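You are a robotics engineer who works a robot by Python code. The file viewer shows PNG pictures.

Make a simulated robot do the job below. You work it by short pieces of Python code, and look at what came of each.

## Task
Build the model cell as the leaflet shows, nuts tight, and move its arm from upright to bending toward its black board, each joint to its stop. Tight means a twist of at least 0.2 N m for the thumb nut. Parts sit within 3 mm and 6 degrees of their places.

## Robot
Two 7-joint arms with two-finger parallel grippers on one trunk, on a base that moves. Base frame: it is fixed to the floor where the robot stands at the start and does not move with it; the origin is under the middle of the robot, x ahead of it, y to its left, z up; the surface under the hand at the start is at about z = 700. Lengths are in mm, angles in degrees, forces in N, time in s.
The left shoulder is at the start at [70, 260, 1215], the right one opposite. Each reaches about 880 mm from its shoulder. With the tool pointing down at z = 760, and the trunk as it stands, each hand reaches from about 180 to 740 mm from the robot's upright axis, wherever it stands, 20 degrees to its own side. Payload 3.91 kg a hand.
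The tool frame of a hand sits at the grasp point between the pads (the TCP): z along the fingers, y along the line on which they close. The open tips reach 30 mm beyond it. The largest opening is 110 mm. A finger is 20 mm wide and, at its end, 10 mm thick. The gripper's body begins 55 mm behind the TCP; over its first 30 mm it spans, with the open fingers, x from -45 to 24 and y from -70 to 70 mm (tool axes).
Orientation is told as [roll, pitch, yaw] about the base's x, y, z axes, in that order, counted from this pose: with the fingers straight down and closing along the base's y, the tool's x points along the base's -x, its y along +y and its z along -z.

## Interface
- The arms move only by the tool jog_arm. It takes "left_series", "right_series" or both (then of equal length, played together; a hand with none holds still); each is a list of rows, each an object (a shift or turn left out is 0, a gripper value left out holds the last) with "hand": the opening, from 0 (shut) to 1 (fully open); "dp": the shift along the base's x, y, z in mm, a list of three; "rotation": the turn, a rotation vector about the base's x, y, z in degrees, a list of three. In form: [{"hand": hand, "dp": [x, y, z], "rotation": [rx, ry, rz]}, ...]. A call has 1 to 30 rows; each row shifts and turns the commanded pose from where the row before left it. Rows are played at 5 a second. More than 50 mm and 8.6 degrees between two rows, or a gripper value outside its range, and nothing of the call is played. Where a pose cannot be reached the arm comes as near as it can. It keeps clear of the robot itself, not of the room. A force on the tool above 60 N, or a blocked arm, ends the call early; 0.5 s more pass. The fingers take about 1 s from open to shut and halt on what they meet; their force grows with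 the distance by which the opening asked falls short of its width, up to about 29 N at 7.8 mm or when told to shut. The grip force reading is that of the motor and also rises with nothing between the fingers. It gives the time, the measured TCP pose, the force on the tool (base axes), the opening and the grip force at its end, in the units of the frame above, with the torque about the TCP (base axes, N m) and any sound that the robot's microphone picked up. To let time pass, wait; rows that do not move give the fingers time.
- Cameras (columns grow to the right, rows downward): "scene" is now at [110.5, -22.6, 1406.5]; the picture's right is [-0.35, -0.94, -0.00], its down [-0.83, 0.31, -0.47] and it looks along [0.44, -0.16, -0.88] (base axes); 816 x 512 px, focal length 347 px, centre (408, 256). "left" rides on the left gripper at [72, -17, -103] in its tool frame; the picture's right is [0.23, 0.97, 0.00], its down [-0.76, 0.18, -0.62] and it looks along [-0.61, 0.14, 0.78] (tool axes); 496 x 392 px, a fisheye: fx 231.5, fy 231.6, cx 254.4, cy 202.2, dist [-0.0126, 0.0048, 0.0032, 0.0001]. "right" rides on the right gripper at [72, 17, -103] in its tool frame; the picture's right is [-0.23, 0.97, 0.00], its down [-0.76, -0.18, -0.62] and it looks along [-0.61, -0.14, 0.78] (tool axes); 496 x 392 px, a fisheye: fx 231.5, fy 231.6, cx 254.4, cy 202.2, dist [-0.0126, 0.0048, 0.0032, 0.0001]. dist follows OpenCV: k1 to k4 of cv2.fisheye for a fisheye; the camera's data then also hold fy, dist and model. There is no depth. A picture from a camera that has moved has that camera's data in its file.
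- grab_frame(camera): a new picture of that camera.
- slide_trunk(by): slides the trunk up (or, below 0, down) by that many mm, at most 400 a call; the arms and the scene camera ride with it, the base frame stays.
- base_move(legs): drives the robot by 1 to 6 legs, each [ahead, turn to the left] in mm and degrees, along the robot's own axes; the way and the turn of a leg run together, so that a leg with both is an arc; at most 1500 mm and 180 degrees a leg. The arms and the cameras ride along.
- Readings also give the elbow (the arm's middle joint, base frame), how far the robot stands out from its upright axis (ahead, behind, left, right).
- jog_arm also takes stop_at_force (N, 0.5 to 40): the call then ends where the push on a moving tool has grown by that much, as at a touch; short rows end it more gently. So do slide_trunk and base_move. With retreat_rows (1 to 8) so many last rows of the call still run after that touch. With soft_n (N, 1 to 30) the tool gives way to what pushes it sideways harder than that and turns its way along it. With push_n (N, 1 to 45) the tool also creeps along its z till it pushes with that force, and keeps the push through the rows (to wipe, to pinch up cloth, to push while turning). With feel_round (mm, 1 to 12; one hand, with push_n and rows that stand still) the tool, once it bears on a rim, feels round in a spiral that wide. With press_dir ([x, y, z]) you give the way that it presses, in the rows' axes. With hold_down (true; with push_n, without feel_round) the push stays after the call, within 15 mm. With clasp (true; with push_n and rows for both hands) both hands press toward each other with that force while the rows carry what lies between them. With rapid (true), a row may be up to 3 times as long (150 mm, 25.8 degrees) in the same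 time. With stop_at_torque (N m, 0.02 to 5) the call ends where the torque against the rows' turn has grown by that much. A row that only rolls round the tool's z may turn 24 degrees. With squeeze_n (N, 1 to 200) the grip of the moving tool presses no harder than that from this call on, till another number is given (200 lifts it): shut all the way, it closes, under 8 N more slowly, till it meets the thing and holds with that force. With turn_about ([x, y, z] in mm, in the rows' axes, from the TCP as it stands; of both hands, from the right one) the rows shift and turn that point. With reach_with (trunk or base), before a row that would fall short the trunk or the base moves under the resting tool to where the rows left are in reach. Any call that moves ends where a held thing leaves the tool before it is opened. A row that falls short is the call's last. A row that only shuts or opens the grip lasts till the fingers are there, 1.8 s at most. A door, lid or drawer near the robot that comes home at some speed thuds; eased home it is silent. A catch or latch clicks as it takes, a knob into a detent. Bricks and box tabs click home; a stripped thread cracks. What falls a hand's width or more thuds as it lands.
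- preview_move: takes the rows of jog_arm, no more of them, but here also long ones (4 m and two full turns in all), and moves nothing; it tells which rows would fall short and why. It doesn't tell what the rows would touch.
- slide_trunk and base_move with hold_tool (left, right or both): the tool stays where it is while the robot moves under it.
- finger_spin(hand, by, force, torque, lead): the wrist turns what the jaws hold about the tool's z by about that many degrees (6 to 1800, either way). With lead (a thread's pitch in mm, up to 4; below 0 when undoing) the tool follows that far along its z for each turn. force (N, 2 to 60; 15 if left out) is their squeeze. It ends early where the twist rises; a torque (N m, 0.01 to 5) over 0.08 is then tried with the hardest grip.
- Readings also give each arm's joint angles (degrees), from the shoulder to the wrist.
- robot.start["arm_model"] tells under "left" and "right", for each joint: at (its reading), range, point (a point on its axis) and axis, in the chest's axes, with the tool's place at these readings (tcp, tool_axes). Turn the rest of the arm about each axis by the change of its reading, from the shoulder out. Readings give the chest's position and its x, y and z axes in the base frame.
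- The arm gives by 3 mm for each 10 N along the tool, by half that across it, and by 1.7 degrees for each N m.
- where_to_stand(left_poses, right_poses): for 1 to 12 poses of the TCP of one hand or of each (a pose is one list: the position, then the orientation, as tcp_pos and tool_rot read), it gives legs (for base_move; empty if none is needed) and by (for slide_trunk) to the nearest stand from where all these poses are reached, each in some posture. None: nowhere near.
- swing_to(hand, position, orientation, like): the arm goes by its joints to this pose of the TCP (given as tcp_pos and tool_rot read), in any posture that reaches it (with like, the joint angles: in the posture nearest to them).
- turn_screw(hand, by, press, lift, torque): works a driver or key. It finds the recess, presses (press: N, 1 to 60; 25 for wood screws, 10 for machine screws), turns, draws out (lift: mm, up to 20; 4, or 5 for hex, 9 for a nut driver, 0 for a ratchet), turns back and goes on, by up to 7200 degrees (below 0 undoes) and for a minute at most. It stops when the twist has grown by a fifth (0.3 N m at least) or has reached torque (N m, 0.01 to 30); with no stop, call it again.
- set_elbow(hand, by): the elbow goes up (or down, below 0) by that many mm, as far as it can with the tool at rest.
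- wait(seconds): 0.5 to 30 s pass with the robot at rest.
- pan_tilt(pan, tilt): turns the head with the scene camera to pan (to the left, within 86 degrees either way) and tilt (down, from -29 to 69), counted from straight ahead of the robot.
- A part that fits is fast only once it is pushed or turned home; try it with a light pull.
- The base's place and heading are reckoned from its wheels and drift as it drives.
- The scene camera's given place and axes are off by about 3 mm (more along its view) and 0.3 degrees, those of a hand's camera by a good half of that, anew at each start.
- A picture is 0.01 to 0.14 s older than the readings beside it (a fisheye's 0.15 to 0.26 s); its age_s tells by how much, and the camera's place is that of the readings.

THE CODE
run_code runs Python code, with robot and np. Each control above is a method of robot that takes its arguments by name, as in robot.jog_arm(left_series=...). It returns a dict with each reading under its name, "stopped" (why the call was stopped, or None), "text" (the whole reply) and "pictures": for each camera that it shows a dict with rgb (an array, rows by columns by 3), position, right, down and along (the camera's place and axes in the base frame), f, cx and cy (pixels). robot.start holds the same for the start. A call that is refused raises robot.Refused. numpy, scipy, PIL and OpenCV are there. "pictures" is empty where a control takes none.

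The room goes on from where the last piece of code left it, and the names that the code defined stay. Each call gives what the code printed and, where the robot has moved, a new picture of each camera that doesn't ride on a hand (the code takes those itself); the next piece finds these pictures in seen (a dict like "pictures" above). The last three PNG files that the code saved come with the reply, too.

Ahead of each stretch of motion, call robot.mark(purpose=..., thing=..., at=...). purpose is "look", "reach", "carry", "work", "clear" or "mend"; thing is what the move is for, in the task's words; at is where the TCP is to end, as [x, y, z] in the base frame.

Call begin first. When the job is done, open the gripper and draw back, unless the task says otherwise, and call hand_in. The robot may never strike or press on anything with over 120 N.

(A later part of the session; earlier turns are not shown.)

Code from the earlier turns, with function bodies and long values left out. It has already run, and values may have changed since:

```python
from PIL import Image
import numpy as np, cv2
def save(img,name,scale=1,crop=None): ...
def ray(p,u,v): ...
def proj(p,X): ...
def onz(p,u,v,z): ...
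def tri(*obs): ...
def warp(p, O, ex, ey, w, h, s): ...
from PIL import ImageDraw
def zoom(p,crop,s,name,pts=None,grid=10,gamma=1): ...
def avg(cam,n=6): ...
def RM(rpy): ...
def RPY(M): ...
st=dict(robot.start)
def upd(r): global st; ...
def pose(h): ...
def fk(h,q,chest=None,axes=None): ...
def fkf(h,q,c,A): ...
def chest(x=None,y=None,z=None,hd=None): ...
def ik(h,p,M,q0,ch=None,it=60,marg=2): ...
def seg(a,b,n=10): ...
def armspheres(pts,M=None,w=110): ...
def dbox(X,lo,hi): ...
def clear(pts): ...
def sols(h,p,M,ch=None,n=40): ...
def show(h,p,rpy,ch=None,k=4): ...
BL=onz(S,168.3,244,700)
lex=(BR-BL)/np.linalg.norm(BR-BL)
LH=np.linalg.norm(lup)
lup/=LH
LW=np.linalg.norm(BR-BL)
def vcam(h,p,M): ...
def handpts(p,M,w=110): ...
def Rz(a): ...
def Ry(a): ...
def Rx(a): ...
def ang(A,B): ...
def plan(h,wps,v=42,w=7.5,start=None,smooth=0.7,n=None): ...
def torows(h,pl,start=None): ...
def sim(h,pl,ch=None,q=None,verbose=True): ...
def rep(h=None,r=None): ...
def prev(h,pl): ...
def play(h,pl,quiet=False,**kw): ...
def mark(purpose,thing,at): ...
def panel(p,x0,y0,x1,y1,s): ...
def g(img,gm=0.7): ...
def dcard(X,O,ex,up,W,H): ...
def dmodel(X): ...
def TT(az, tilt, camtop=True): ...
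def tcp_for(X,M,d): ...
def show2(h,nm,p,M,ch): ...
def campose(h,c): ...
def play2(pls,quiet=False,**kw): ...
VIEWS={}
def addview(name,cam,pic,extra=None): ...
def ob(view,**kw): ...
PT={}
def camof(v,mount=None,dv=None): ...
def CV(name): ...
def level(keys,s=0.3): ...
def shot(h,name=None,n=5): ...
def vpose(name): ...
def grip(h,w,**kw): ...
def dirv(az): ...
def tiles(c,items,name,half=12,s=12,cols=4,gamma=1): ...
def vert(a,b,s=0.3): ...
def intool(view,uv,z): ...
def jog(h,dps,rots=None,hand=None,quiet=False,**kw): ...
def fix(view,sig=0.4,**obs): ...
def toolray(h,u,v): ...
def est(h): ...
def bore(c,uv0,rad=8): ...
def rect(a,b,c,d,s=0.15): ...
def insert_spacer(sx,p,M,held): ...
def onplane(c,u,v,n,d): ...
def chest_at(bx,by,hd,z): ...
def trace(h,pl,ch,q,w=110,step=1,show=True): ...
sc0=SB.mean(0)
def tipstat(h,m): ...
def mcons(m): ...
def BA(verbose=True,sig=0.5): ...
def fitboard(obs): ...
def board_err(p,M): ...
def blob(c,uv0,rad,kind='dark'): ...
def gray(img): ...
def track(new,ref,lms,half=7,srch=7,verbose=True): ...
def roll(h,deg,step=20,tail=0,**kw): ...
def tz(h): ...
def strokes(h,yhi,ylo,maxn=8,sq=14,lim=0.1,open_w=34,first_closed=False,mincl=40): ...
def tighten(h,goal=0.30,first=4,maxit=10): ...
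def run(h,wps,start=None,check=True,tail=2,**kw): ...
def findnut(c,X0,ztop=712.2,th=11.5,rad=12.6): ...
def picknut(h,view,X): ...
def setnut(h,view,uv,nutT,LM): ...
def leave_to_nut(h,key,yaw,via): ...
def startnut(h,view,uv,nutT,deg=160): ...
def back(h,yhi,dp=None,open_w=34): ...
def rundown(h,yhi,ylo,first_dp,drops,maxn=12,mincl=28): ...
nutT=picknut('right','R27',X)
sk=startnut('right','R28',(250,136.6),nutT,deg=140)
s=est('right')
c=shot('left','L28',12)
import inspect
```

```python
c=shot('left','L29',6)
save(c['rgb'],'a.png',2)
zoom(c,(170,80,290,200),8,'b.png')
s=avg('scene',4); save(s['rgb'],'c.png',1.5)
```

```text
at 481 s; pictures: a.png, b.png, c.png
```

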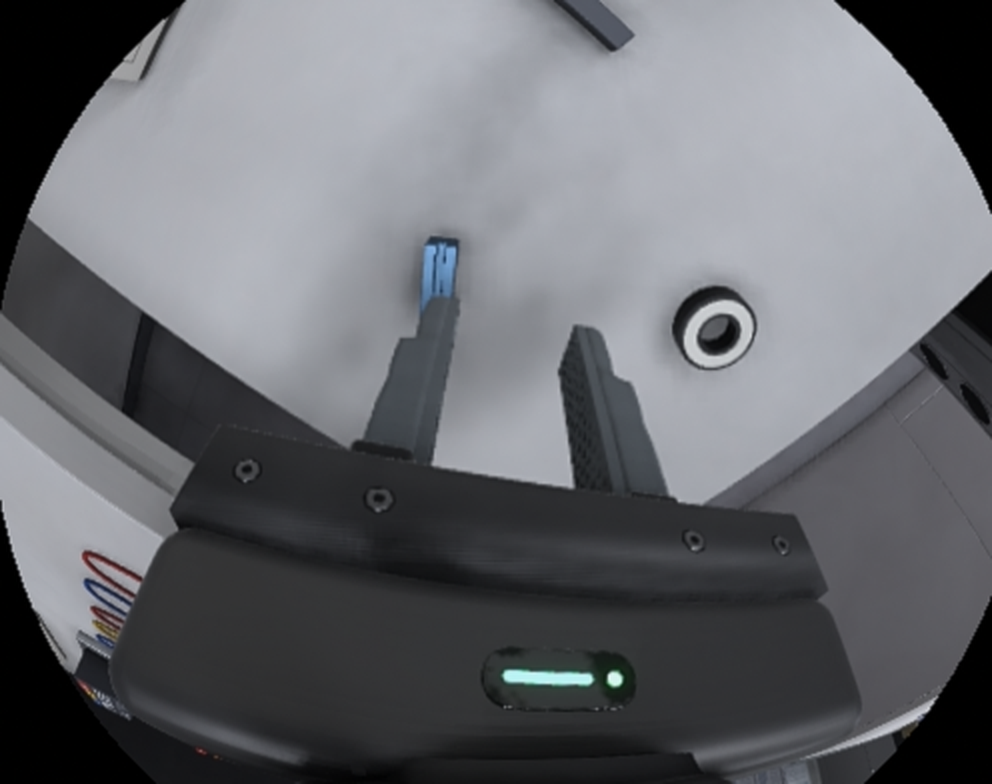

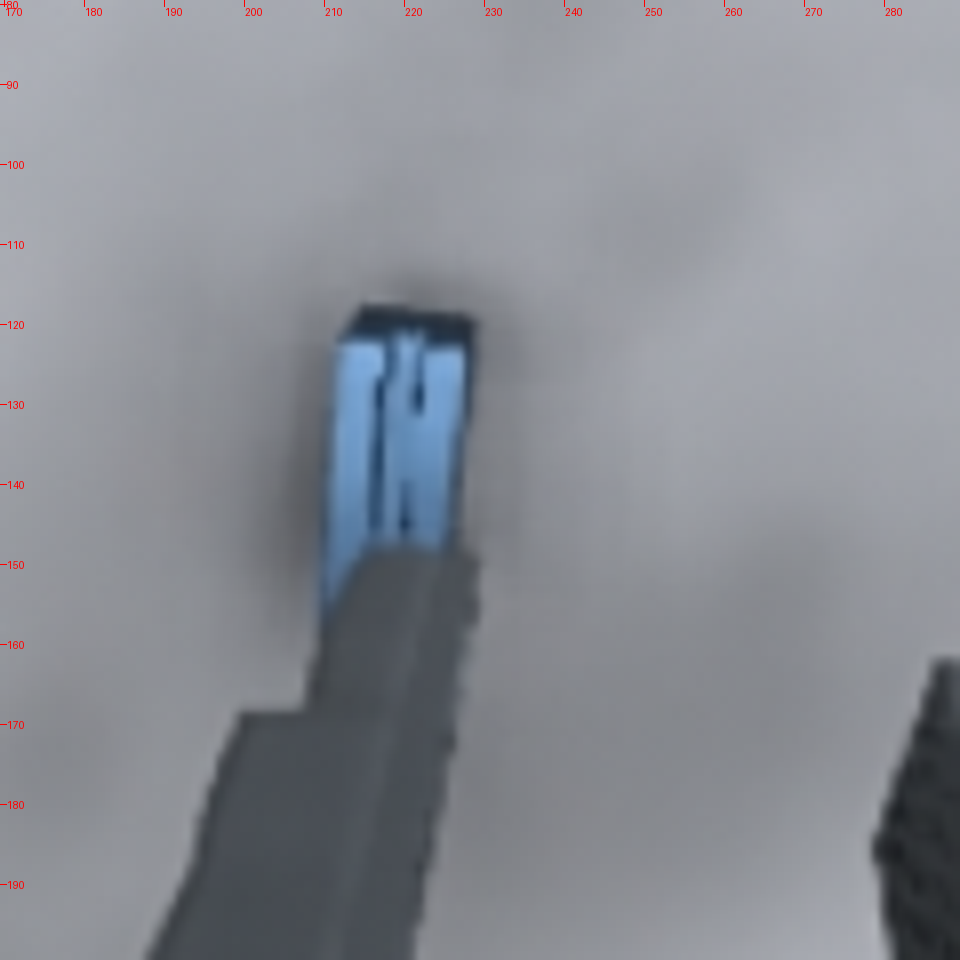

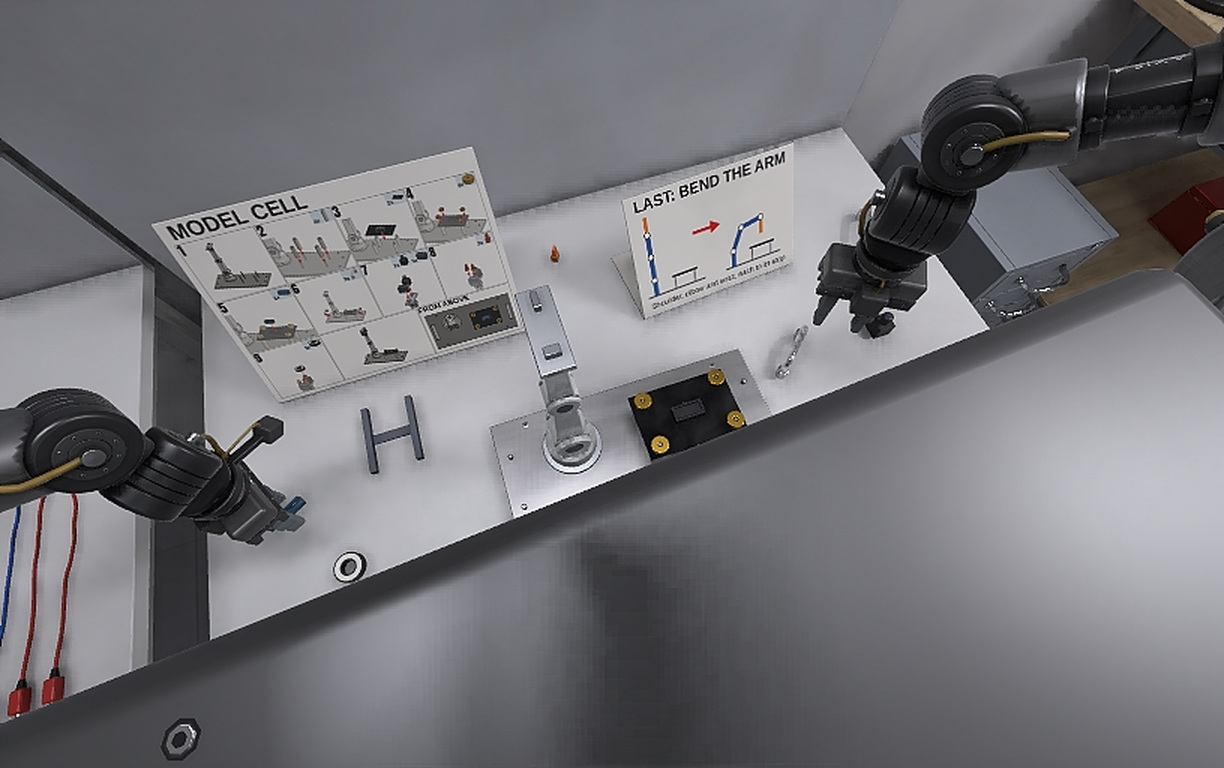

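```python
X=np.array([507,368,706.])
ims=[]
for v in VIEWS:
    c=CV(v);u=proj(c,X)
    H,W=c['rgb'].shape[:2]
    d=X-c['position']
    if 5<u[0]<W-5 and 5<u[1]<H-5 and d@c['along']>0:
        print(v,u.round(),np.linalg.norm(d).round(),c['position'].round())
```

```text
S [169. 314.] 893.0 [ 114.  -23. 1406.]
L [412. 132.] 601.0 [ 452.  -29. 1153.]
L2 [261. 208.] 366.0 [556. 136. 985.]
R4 [48. 20.] 624.0 [ 444. -186.  987.]
R5 [44. 26.] 606.0 [ 461. -172.  977.]
R6 [42. 25.] 603.0 [ 462. -172.  972.]
S6 [169. 314.] 894.0 [ 114.  -23. 1407.]
R10 [98. 12.] 453.0 [608. -37. 882.]
R11 [98. 12.] 452.0 [608. -37. 881.]
R13 [ 11. 318.] 598.0 [ 718. -163.  881.]
R17 [444.  96.] 652.0 [ 226. -201.  855.]
S17 [198. 361.] 947.0 [ 195.  -23. 1510.]
R18 [444.  98.] 649.0 [ 227. -200.  846.]
S18 [198. 361.] 947.0 [ 195.  -23. 1509.]
R19 [446. 102.] 647.0 [ 226. -200.  834.]
R20 [452. 125.] 638.0 [ 225. -200.  772.]
L3 [261. 209.] 365.0 [556. 137. 985.]
L4 [278. 278.] 296.0 [579. 129. 865.]
L5 [281. 295.] 285.0 [581. 129. 841.]
L6 [275. 250.] 314.0 [579. 136. 906.]
S20 [181. 372.] 1025.0 [ 170.  -69. 1570.]
L7 [183. 325.] 691.0 [ 417. -279.  931.]
L8 [181. 331.] 708.0 [ 412. -300.  919.]
L9 [180. 331.] 709.0 [ 414. -302.  918.]
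L10 [181. 332.] 709.0 [ 417. -302.  918.]
L11 [184. 332.] 707.0 [ 417. -301.  918.]
L12 [182. 335.] 705.0 [ 415. -302.  905.]
L13 [181. 340.] 702.0 [ 416. -299.  903.]
L14 [187. 321.] 715.0 [ 427. -298.  953.]
L15 [109. 259.] 376.0 [333.  84. 881.]
L16 [ 96. 282.] 360.0 [330.  84. 837.]
L17 [ 96. 282.] 360.0 [329.  84. 837.]
L18 [172. 329.] 758.0 [ 374. -344.  931.]
L19 [173. 332.] 769.0 [ 376. -357.  927.]
L20 [173. 333.] 773.0 [ 377. -361.  925.]
L21 [173. 333.] 772.0 [ 377. -361.  925.]
L22 [173. 333.] 771.0 [ 376. -360.  925.]
L23 [173. 333.] 770.0 [ 376. -359.  923.]
L25 [ 16. 242.] 729.0 [ 426. -326.  914.]
S25 [182. 372.] 1027.0 [ 169.  -69. 1572.]
L26 [ 91. 305.] 749.0 [ 409. -345.  914.]
L27 [471. 268.] 735.0 [ 291. -302.  914.]
R21 [ 18. 254.] 611.0 [ 716. -180.  876.]
R21g [  8. 268.] 601.0 [ 715. -181.  834.]
R28s [414. 293.] 640.0 [ 307. -203.  914.]
R29 [ 36. 253.] 622.0 [ 428. -214.  909.]
R30 [ 83. 292.] 920.0 [ 469. -505.  994.]
L28 [218. 140.] 206.0 [532. 286. 893.]
L29 [218. 140.] 206.0 [532. 286. 893.]
at 481 s; pictures: none, as the robot has not moved
```

```python
def multi(items,name,half=20,s=8,cols=3,gamma=1):
    W=2*half*s;rows=int(np.ceil(len(items)/cols));out=Image.new('RGB',(W*cols,W*rows))
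    for i,(v,X) in enumerate(items):
        c=CV(v);u=proj(c,np.array(X,float)) if len(X)==3 else X
        u=np.round(u).astype(int)
        im=zoom(c,(u[0]-half,u[1]-half,u[0]+half,u[1]+half),s,None,gamma=gamma)
        ImageDraw.Draw(im).text((W-40,W-14),v,fill=(255,255,0))
        out.paste(im,((i%cols)*W,(i//cols)*W))
    out.save(name)
multi([(v,X) for v in ['L2','L3','L4','L5','L15','L16']],'a.png',half=24,s=9)
zoom(CV('R29'),(235,15,365,125),8,'b.png',gamma=0.6)
```

```text
at 481 s; pictures: a.png, b.png
```

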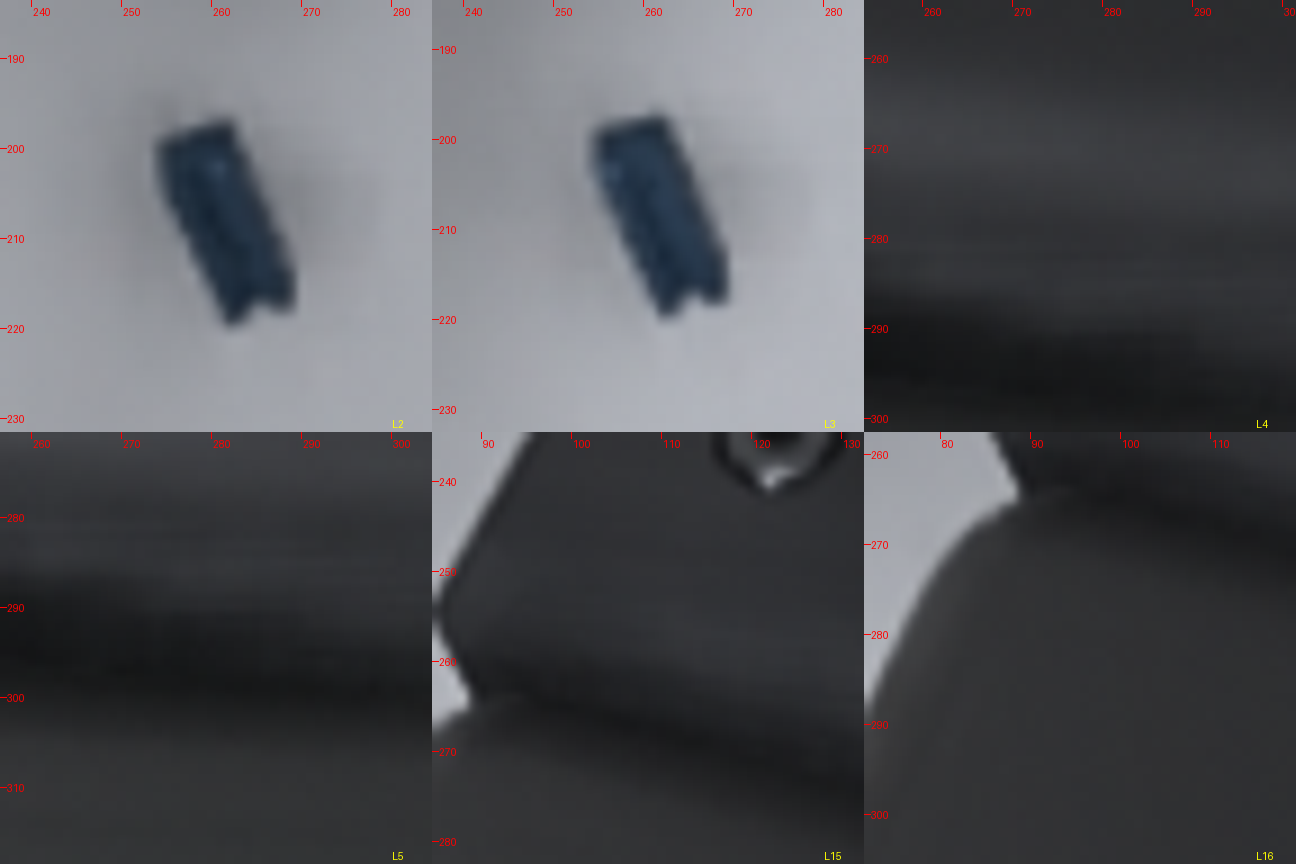

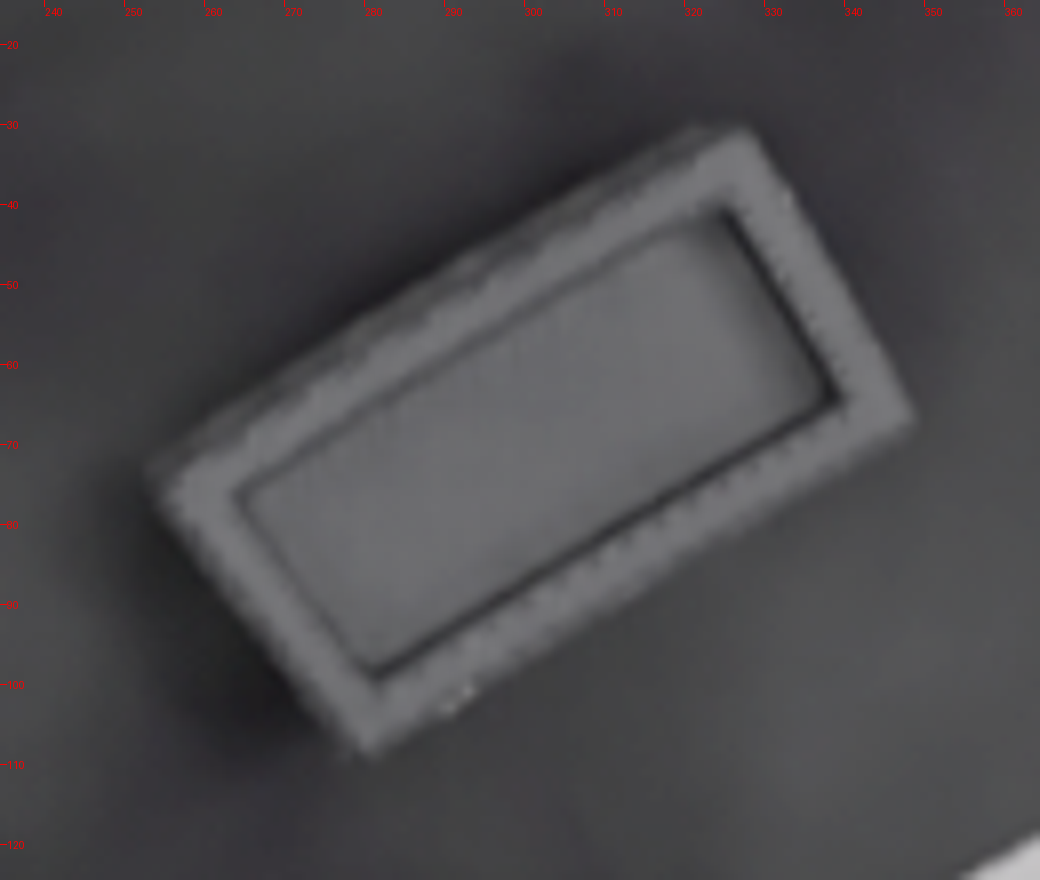

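```python
Cn=BL+lex*LW/2+lup*LH/2
for v in VIEWS:
    c=CV(v);u=proj(c,Cn);H,W=c['rgb'].shape[:2];d=Cn-c['position']
    if 5<u[0]<W-5 and 5<u[1]<H-5 and d@c['along']>0:
        print(v,u.round(),np.linalg.norm(d).round())
print(LW,LH)
import os; print([f for f in os.listdir('.') if f.endswith('png')])
```

```text
S [231. 163.] 864.0
L [310. 230.] 464.0
R [480. 213.] 825.0
L1 [280. 187.] 237.0
L2 [32. 75.] 236.0
S6 [231. 163.] 864.0
R17 [341. 168.] 624.0
S17 [255. 219.] 883.0
R18 [342. 171.] 623.0
S18 [255. 219.] 883.0
R19 [343. 175.] 624.0
R20 [346. 196.] 628.0
L3 [32. 75.] 236.0
S20 [222. 233.] 954.0
L7 [ 59. 317.] 547.0
L8 [ 60. 325.] 565.0
L9 [ 59. 325.] 566.0
L10 [ 60. 326.] 564.0
L11 [ 62. 328.] 563.0
L12 [ 60. 331.] 563.0
L13 [ 57. 336.] 560.0
L14 [ 69. 313.] 560.0
L18 [ 59. 322.] 624.0
L19 [ 62. 326.] 632.0
L20 [ 62. 328.] 635.0
L21 [ 62. 328.] 635.0
L22 [ 62. 327.] 634.0
L23 [ 61. 328.] 634.0
S25 [223. 233.] 956.0
L27 [383. 362.] 644.0
R23 [409. 339.] 507.0
R24 [414. 343.] 502.0
R26s [428. 340.] 594.0
R28s [297. 376.] 566.0
418.8020080640771 304.40936393611645
['a.png', 'c.png', 'b.png']
at 481 s; pictures: none, as the robot has not moved
```

```python
im=warp(CV('L1'),BL+lup*LH,lex,-lup,LW,LH,3.5)
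Image.fromarray(im).save('a.png')
im=warp(CV('L1'),BL+lup*(LH-125),lex,-lup,LW/2,LH-125,6.5)
Image.fromarray(im).save('b.png')
im=warp(CV('L1'),BL+lup*(LH-125)+lex*LW/2,lex,-lup,LW/2,LH-125,6.5)
Image.fromarray(im).save('c.png')
```

```text
at 481 s; pictures: a.png, b.png, c.png
```

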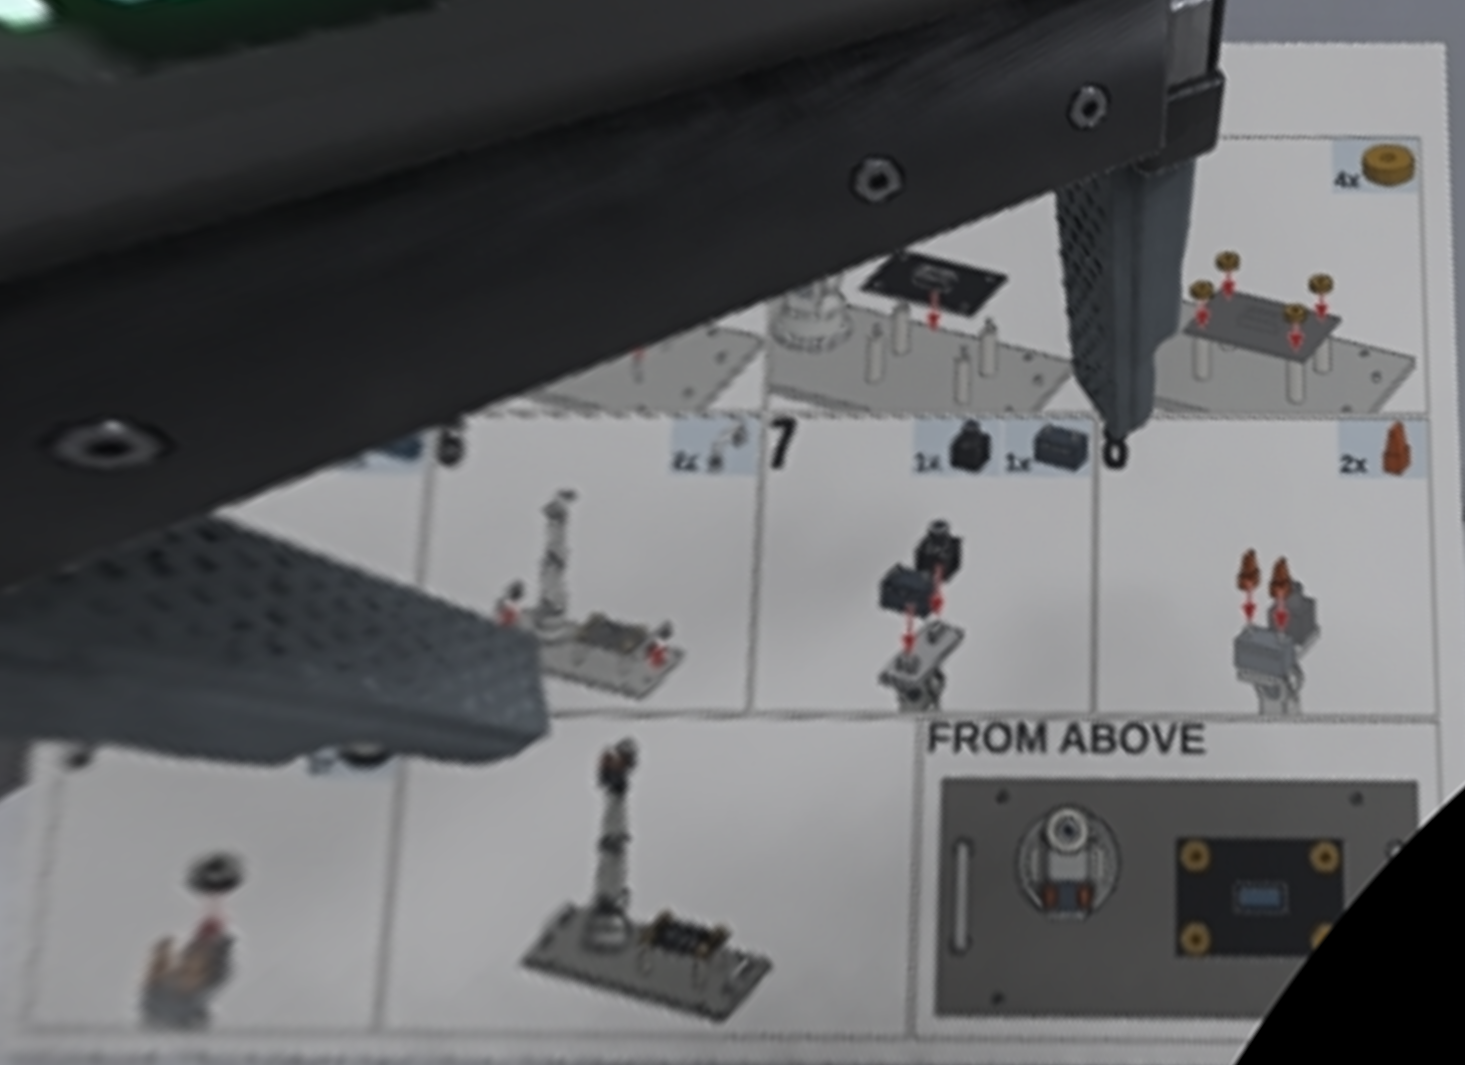

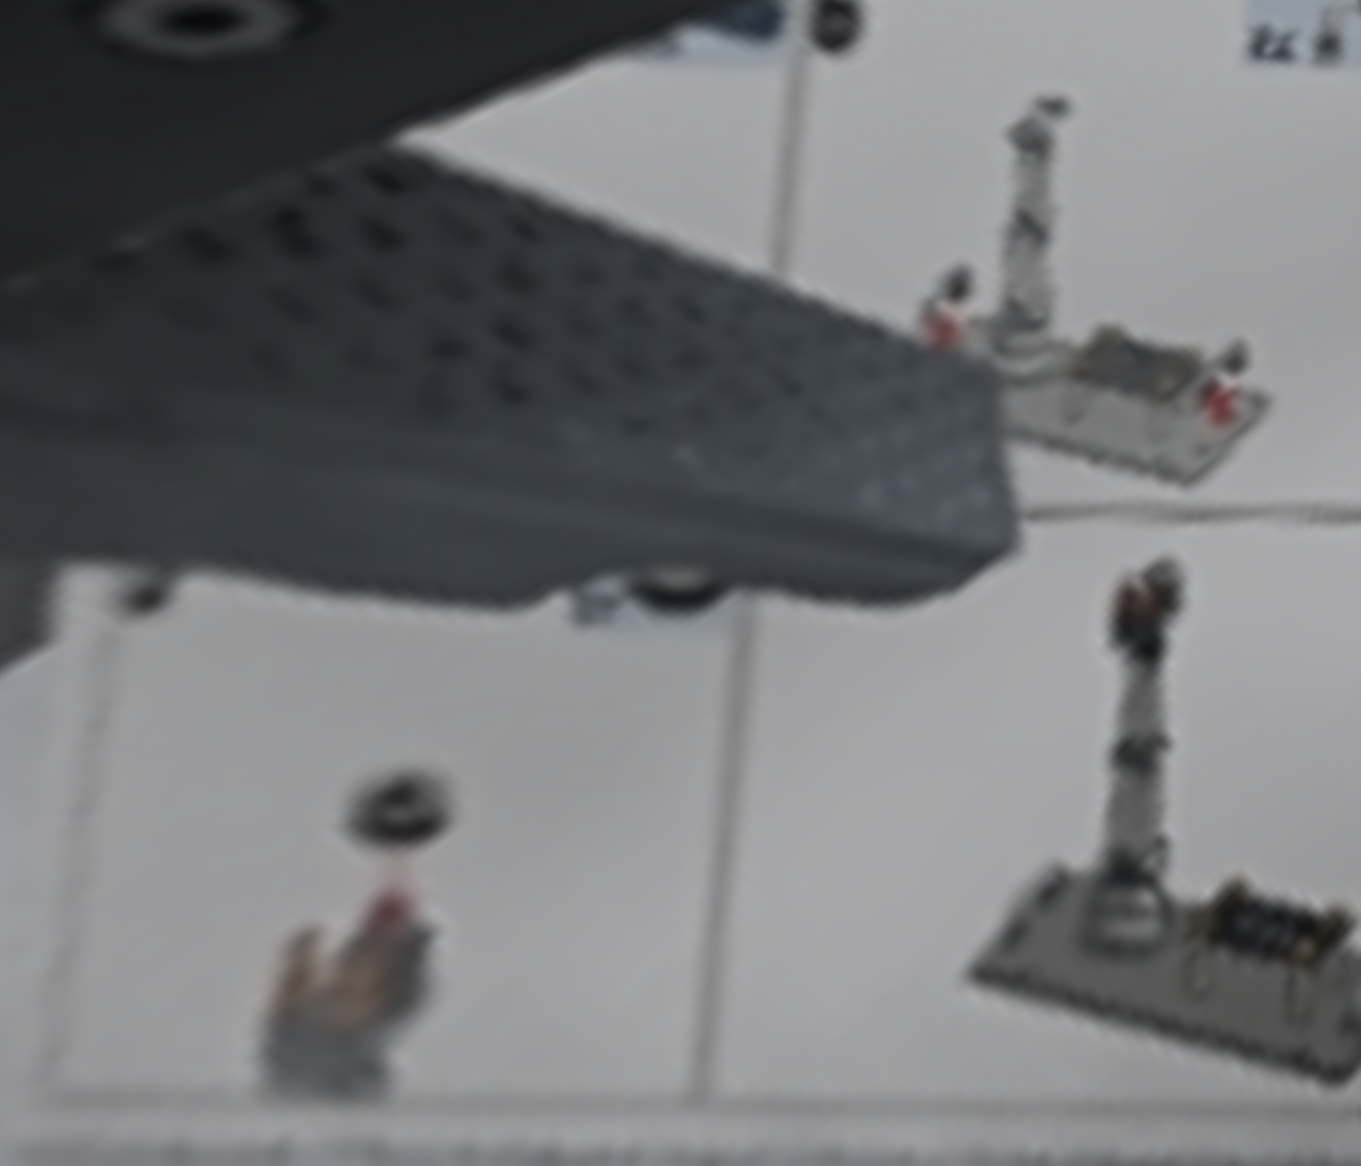

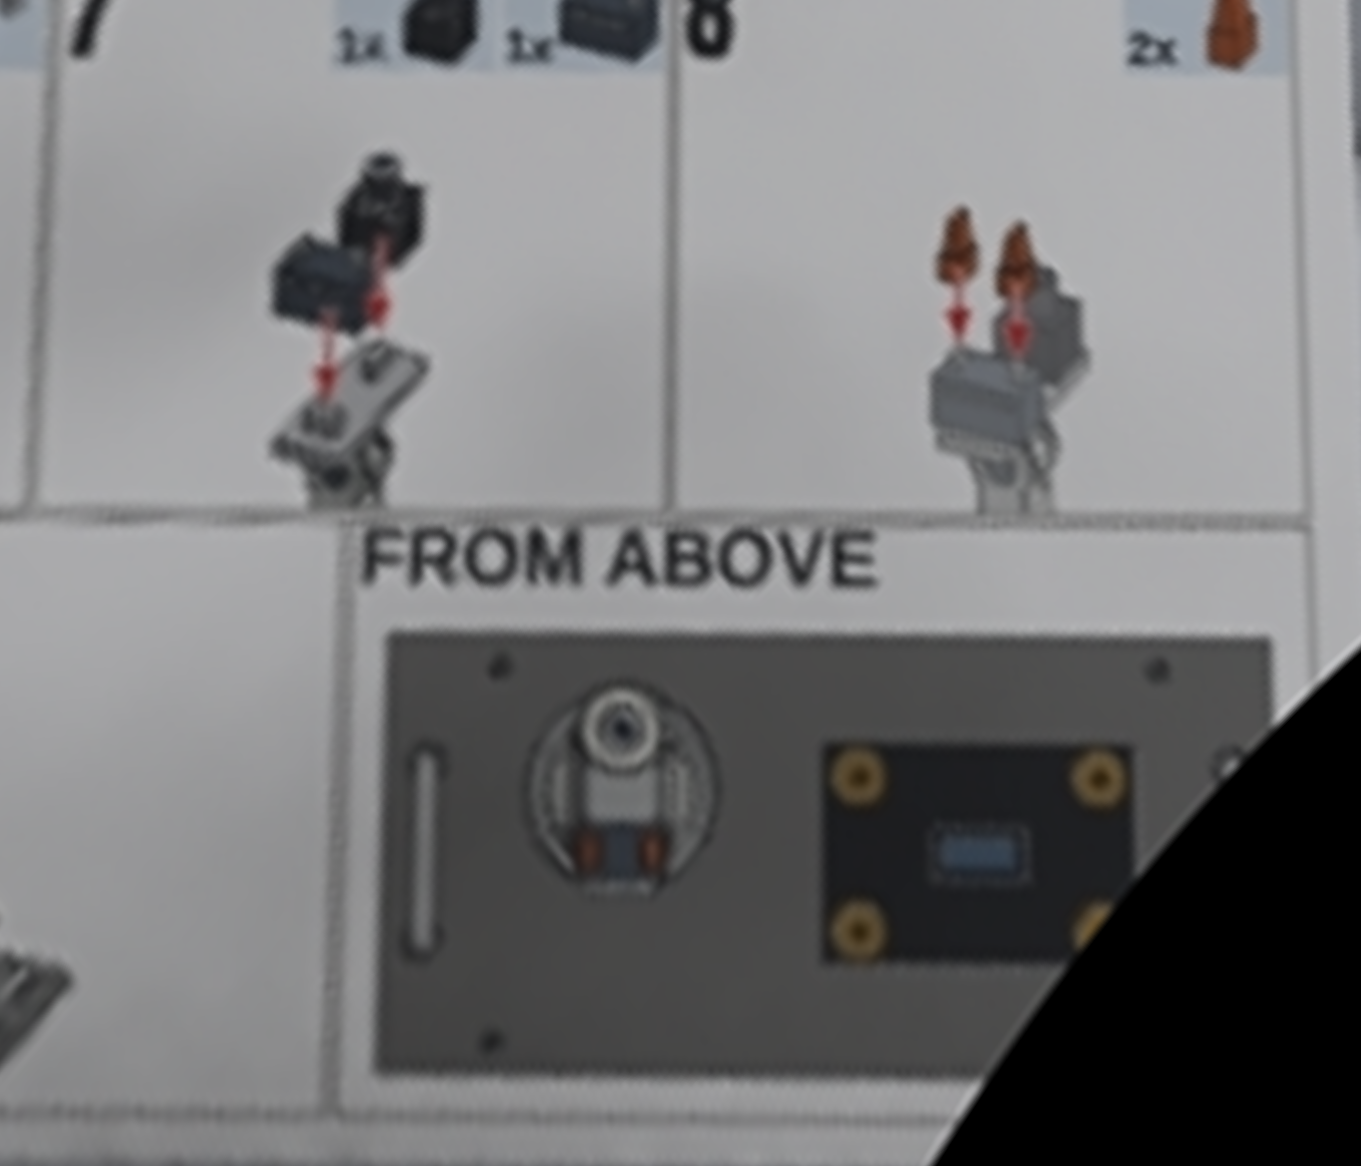

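```python
c=CV('L29')
b1=onz(c,214.5,117.5,700);b2=onz(c,229.3,119,700);print(b1,b2,np.linalg.norm(b1-b2))
for z in (708,710,712,714,716,718):
    t1=onz(c,211.6,122.3,z);t2=onz(c,227.8,123.0,z);t3=onz(c,209.7,156,z);t4=onz(c,225.3,147,z)
    print(z,t1,t2,np.linalg.norm(t1-t2).round(1),np.degrees(np.arctan2(*(t3-t1)[1::-1])).round(1),np.degrees(np.arctan2(*(t4-t2)[1::-1])).round(1),np.linalg.norm(t3-t1).round(1))
c=CV('R29')
for z in (778,780,782,784):
    O=[onz(c,*u,z) for u in [(255,76),(327.5,31),(348.5,66.5),(280.5,108)]];I=[onz(c,*u,z) for u in [(263.5,76),(324,39.5),(340,64.5),(281,99.5)]]
    print(z,'outer',np.mean(O,0),[np.linalg.norm(O[i]-O[i-1]).round(1) for i in range(4)],'inner',np.mean(I,0),[np.linalg.norm(I[i]-I[i-1]).round(1) for i in range(4)], np.degrees(np.arctan2(*(I[1]-I[0]+I[2]-I[3])[1::-1])).round(1))
print(sc0)
multi([(v,[402,-226,780]) for v in ['L14','L25','L26','L27','R26s','R28s']],'a.png',half=50,s=4.5.__int__(),gamma=0.6)
```

```text
[521.41 354.48 700.  ] [510.26 347.89 700.  ] 12.958768519589698
708 [521.38 356.65 708.  ] [510.04 348.97 708.  ] 13.7 120.8 120.3 32.4
710 [521.49 355.89 710.  ] [510.27 348.29 710.  ] 13.5 120.8 120.3 32.0
712 [521.6  355.12 712.  ] [510.51 347.61 712.  ] 13.4 120.8 120.3 31.7
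714 [521.72 354.36 714.  ] [510.74 346.93 714.  ] 13.3 120.8 120.3 31.3
716 [521.83 353.6  716.  ] [510.98 346.26 716.  ] 13.1 120.8 120.3 31.0
718 [521.94 352.84 718.  ] [511.21 345.58 718.  ] 13.0 120.8 120.3 30.6
778 outer [ 400.99 -227.62  778.  ] [np.float64(23.7), np.float64(48.1), np.float64(23.6), np.float64(47.5)] inner [ 401.42 -227.24  778.  ] [np.float64(16.9), np.float64(39.9), np.float64(16.9), np.float64(40.3)] -93.6
780 outer [ 401.4  -227.42  780.  ] [np.float64(23.4), np.float64(47.4), np.float64(23.3), np.float64(46.7)] inner [ 401.83 -227.04  780.  ] [np.float64(16.6), np.float64(39.3), np.float64(16.7), np.float64(39.7)] -93.6
782 outer [ 401.81 -227.21  782.  ] [np.float64(23.0), np.float64(46.6), np.float64(22.9), np.float64(46.0)] inner [ 402.23 -226.84  782.  ] [np.float64(16.4), np.float64(38.7), np.float64(16.4), np.float64(39.1)] -93.6
784 outer [ 402.22 -227.01  784.  ] [np.float64(22.7), np.float64(45.9), np.float64(22.5), np.float64(45.3)] inner [ 402.63 -226.64  784.  ] [np.float64(16.1), np.float64(38.1), np.float64(16.1), np.float64(38.5)] -93.6
[ 400.83 -225.87  711.54]
at 481 s; pictures: a.png
```

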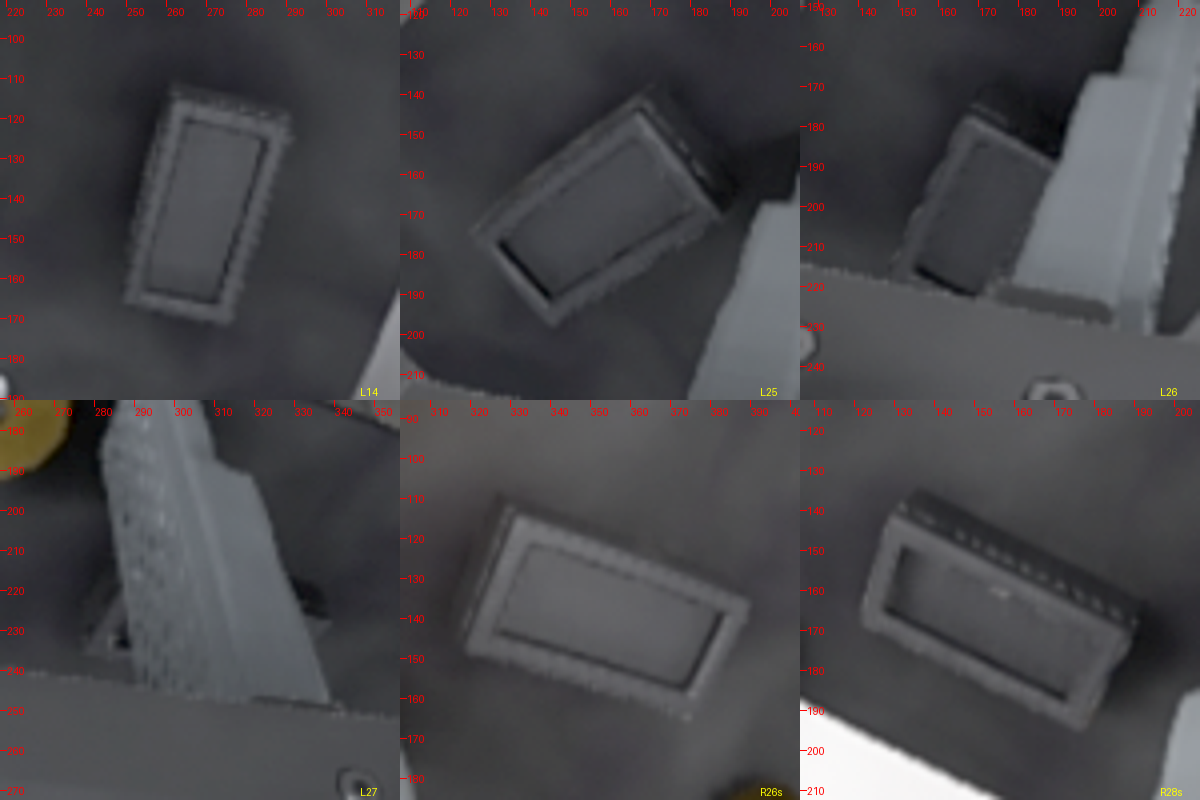

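```python
zoom(CV('R28s'),(120,128,205,202),12,'a.png',gamma=0.55)
zoom(CV('L25'),(118,132,198,204),12,'b.png',gamma=0.55)
```

```text
at 481 s; pictures: a.png, b.png
```

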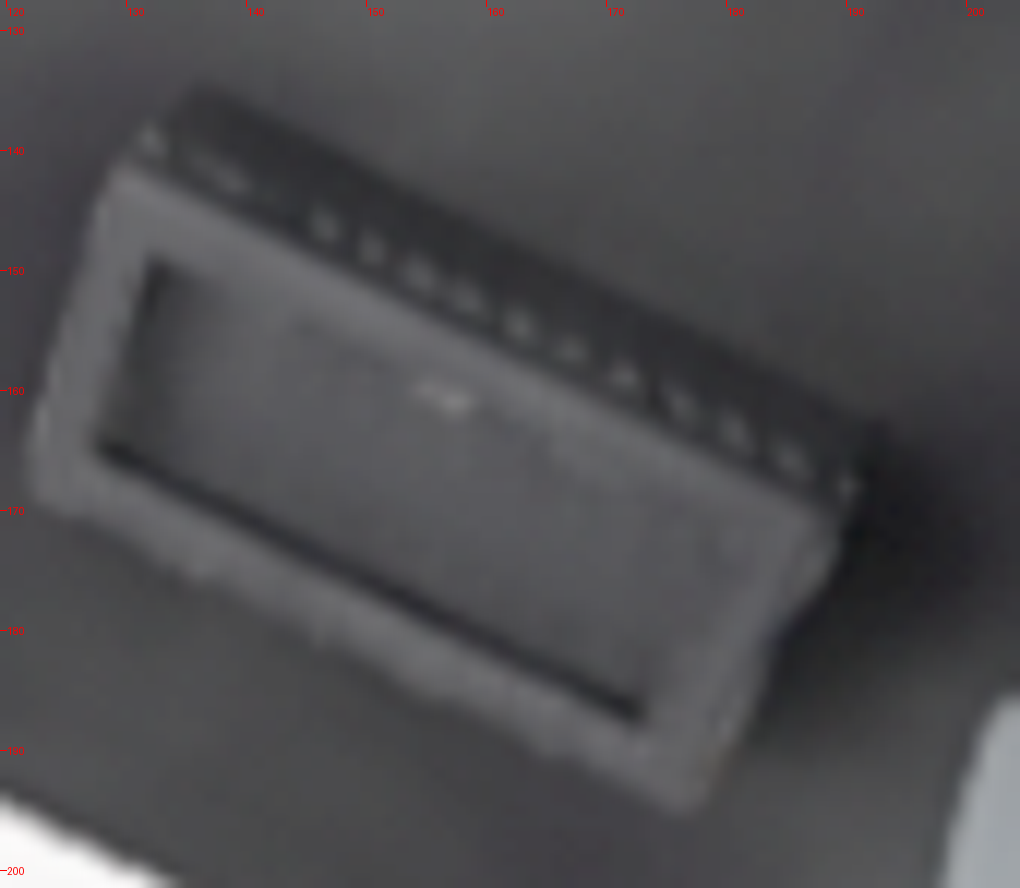

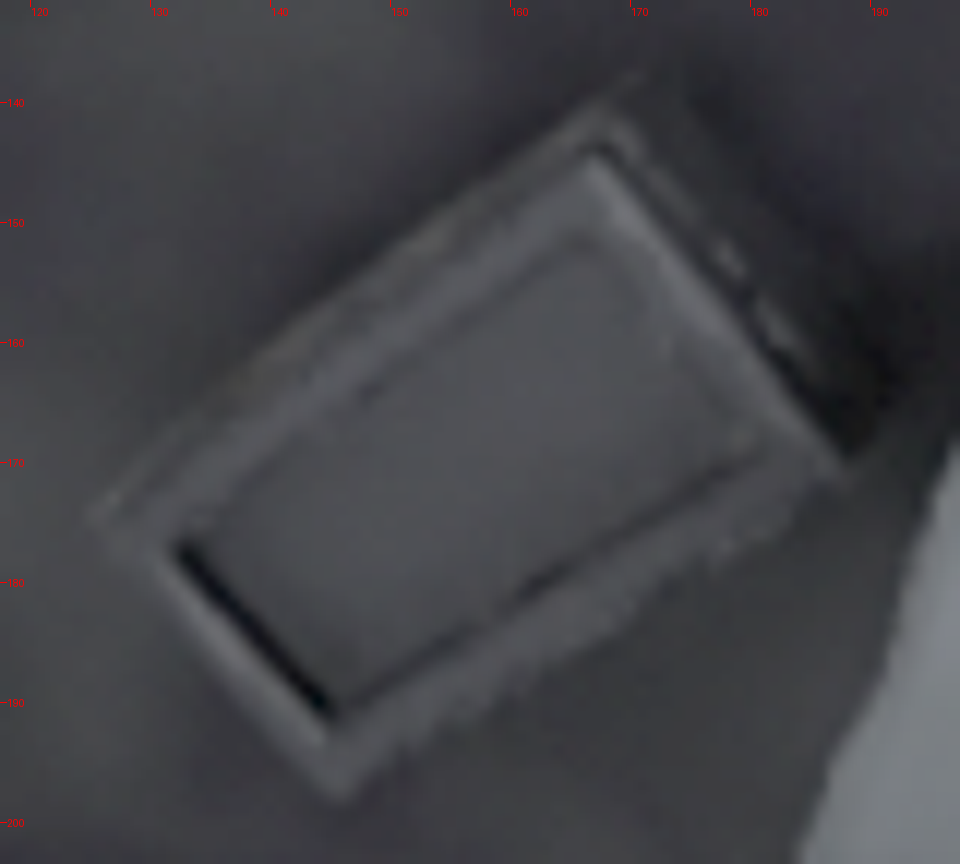

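```python
Mc=RM([0,0,120.5])
mark('reach','chip',[506.9,366.8,736])
r=run('left',[([505,365.2,770],Mc,34),([506.9,366.8,752],Mc,32,15)],v=25)
c=shot('left','L30',6)
zoom(c,(200,90,320,210),8,'a.png')
```

```text
sim 5 rows; arm clr 187 hand clr 143 err 0.0 [  67.   45. -117.   91.  -47.  -17. -107.] [ 409.  510. 1178.]
left t 482.1 tcp [506.0, 369.0, 752.4] rot [0.2, 0.0, 120.5] F [0.1, 0.0, -0.3] T [-0.03, 0.03, -0.02] w 31.9 0.1 
   q [66.6, 45.5, -116.4, 90.7, -46.6, -16.6, -106.9] elb [411.1, 512.2, 1177.1] clr 188 chest [80.9, -0.0, 1302.5]
   left_mean force : [0.32, -0.02, -0.72]
   right_mean force : [0.14, -0.25, 0.39]
   left joints allow a turn about the tool's z of : [70.0, -300.0]
at 482 s; pictures: scene, a.png
```

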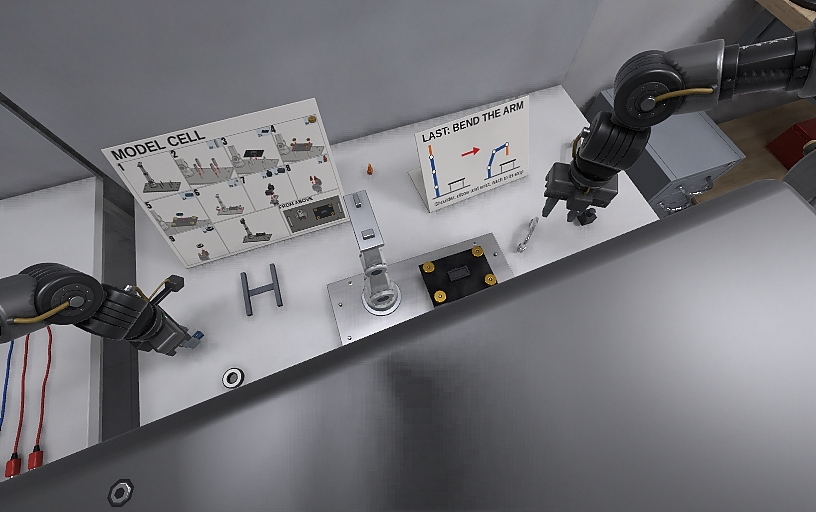

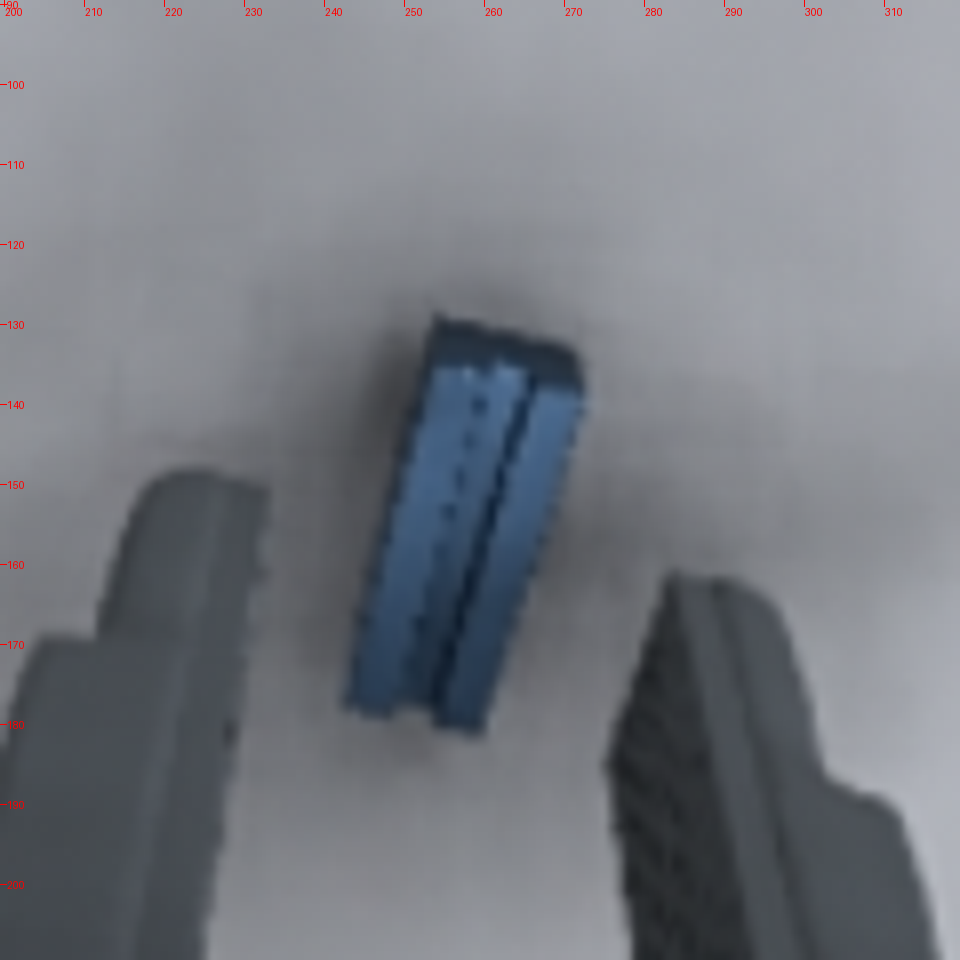

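```python
c=CV('L30');p,M=vpose('L30');print(p,RPY(M))
tc=[(253,135),(272.6,138.5),(260,181.7),(242.3,178)]
for z in (711,712.5,714):
    T=np.array([intool('L30',u,z) for u in tc]);print(z,T.round(1).tolist(),T.mean(0),[np.linalg.norm(T[i]-T[i-1]).round(1) for i in range(4)],np.degrees(np.arctan2(*(T[0]+T[1]-T[2]-T[3])[1::-1])).round(1))
print(intool('L30',(254,129.2),700),intool('L30',(271.5,132.8),700))
print(tri((CV('L29'),211.6,122.3),(c,253,135)),tri((CV('L29'),227.8,123),(c,272.6,138.5)))
ims=[warp(CV(v),BL+lup*(LH-115)+lex*5,lex,-lup,130,100,5) for v in ['L','L2','S','S17']]
Image.fromarray(np.vstack([np.hstack(ims[:2]),np.hstack(ims[2:])])).save('a.png')
```

```text
[506.52 368.39 752.16] [  0.04  -0.17 120.67]
711 [[18.2, -5.7, 41.1], [18.7, 7.8, 41.1], [-17.7, 7.9, 41.2], [-17.4, -5.9, 41.2]] [ 0.43  1.05 41.16] [np.float64(35.6), np.float64(13.6), np.float64(36.5), np.float64(13.8)] 0.1
712.5 [[18.8, -5.8, 39.6], [19.3, 7.6, 39.6], [-16.8, 7.6, 39.7], [-16.5, -6.0, 39.7]] [ 1.2   0.85 39.66] [np.float64(35.3), np.float64(13.4), np.float64(36.1), np.float64(13.6)] 0.1
714 [[19.4, -6.0, 38.1], [19.9, 7.3, 38.1], [-15.8, 7.4, 38.2], [-15.5, -6.1, 38.2]] [ 1.97  0.65 38.16] [np.float64(34.9), np.float64(13.3), np.float64(35.7), np.float64(13.5)] 0.1
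[18.47 -5.08 52.11] [18.64  7.85 52.11]
(array([521.64, 354.5 , 714.34]), [0.32, 0.4]) (array([510.66, 347.14, 714.53]), [0.47, 0.57])
at 482 s; pictures: a.png
```

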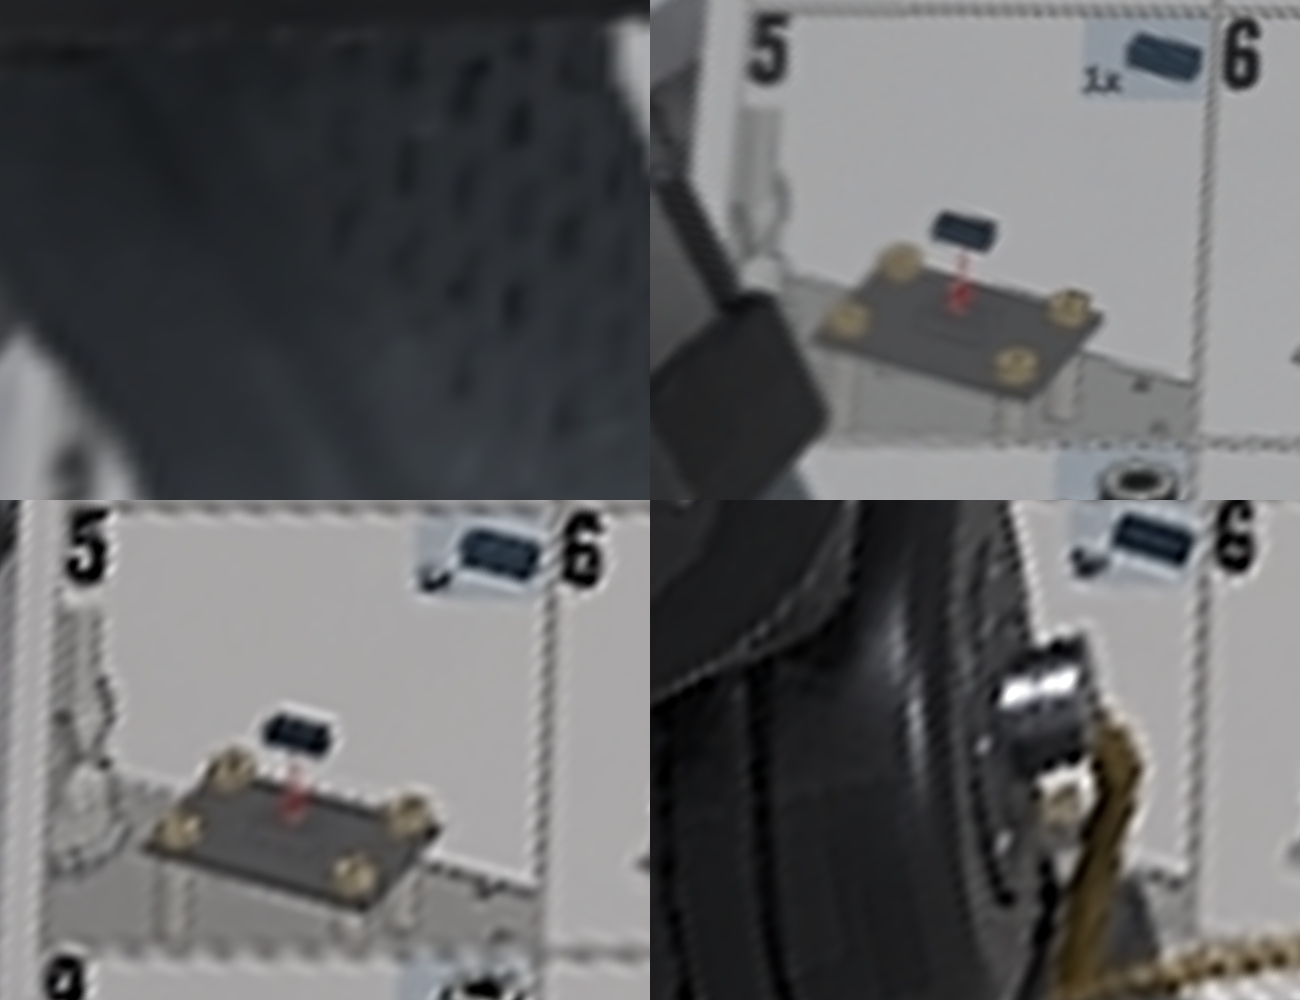

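```python
d=M@np.array([0.8,0.9,0])+[0,0,-16.8]
r=jog('left',[d*.45,d*.35,d*.2,[0,0,0]],hand=[28,24,22,22],quiet=True)
r=grip('left',0,squeeze_n=200)
c=shot('left','L31',6)
zoom(c,(200,110,320,230),8,'a.png')
```

```text
left t 484.2 tcp [505.9, 367.6, 733.1] rot [0.3, -0.1, 120.4] F [0.1, -0.7, 0.0] T [0.01, -0.02, -0.02] w 12.6 28.9 
   q [64.5, 44.0, -116.5, 87.3, -44.6, -16.0, -108.5] elb [409.8, 503.7, 1164.7] clr 180 chest [81.0, -0.1, 1302.5]
   left_mean force : [0.27, 0.14, 0.13]
   right_mean force : [-0.11, -0.36, 0.08]
   left joints allow a turn about the tool's z of : [70.0, -310.0]
at 484 s; pictures: scene, a.png
```

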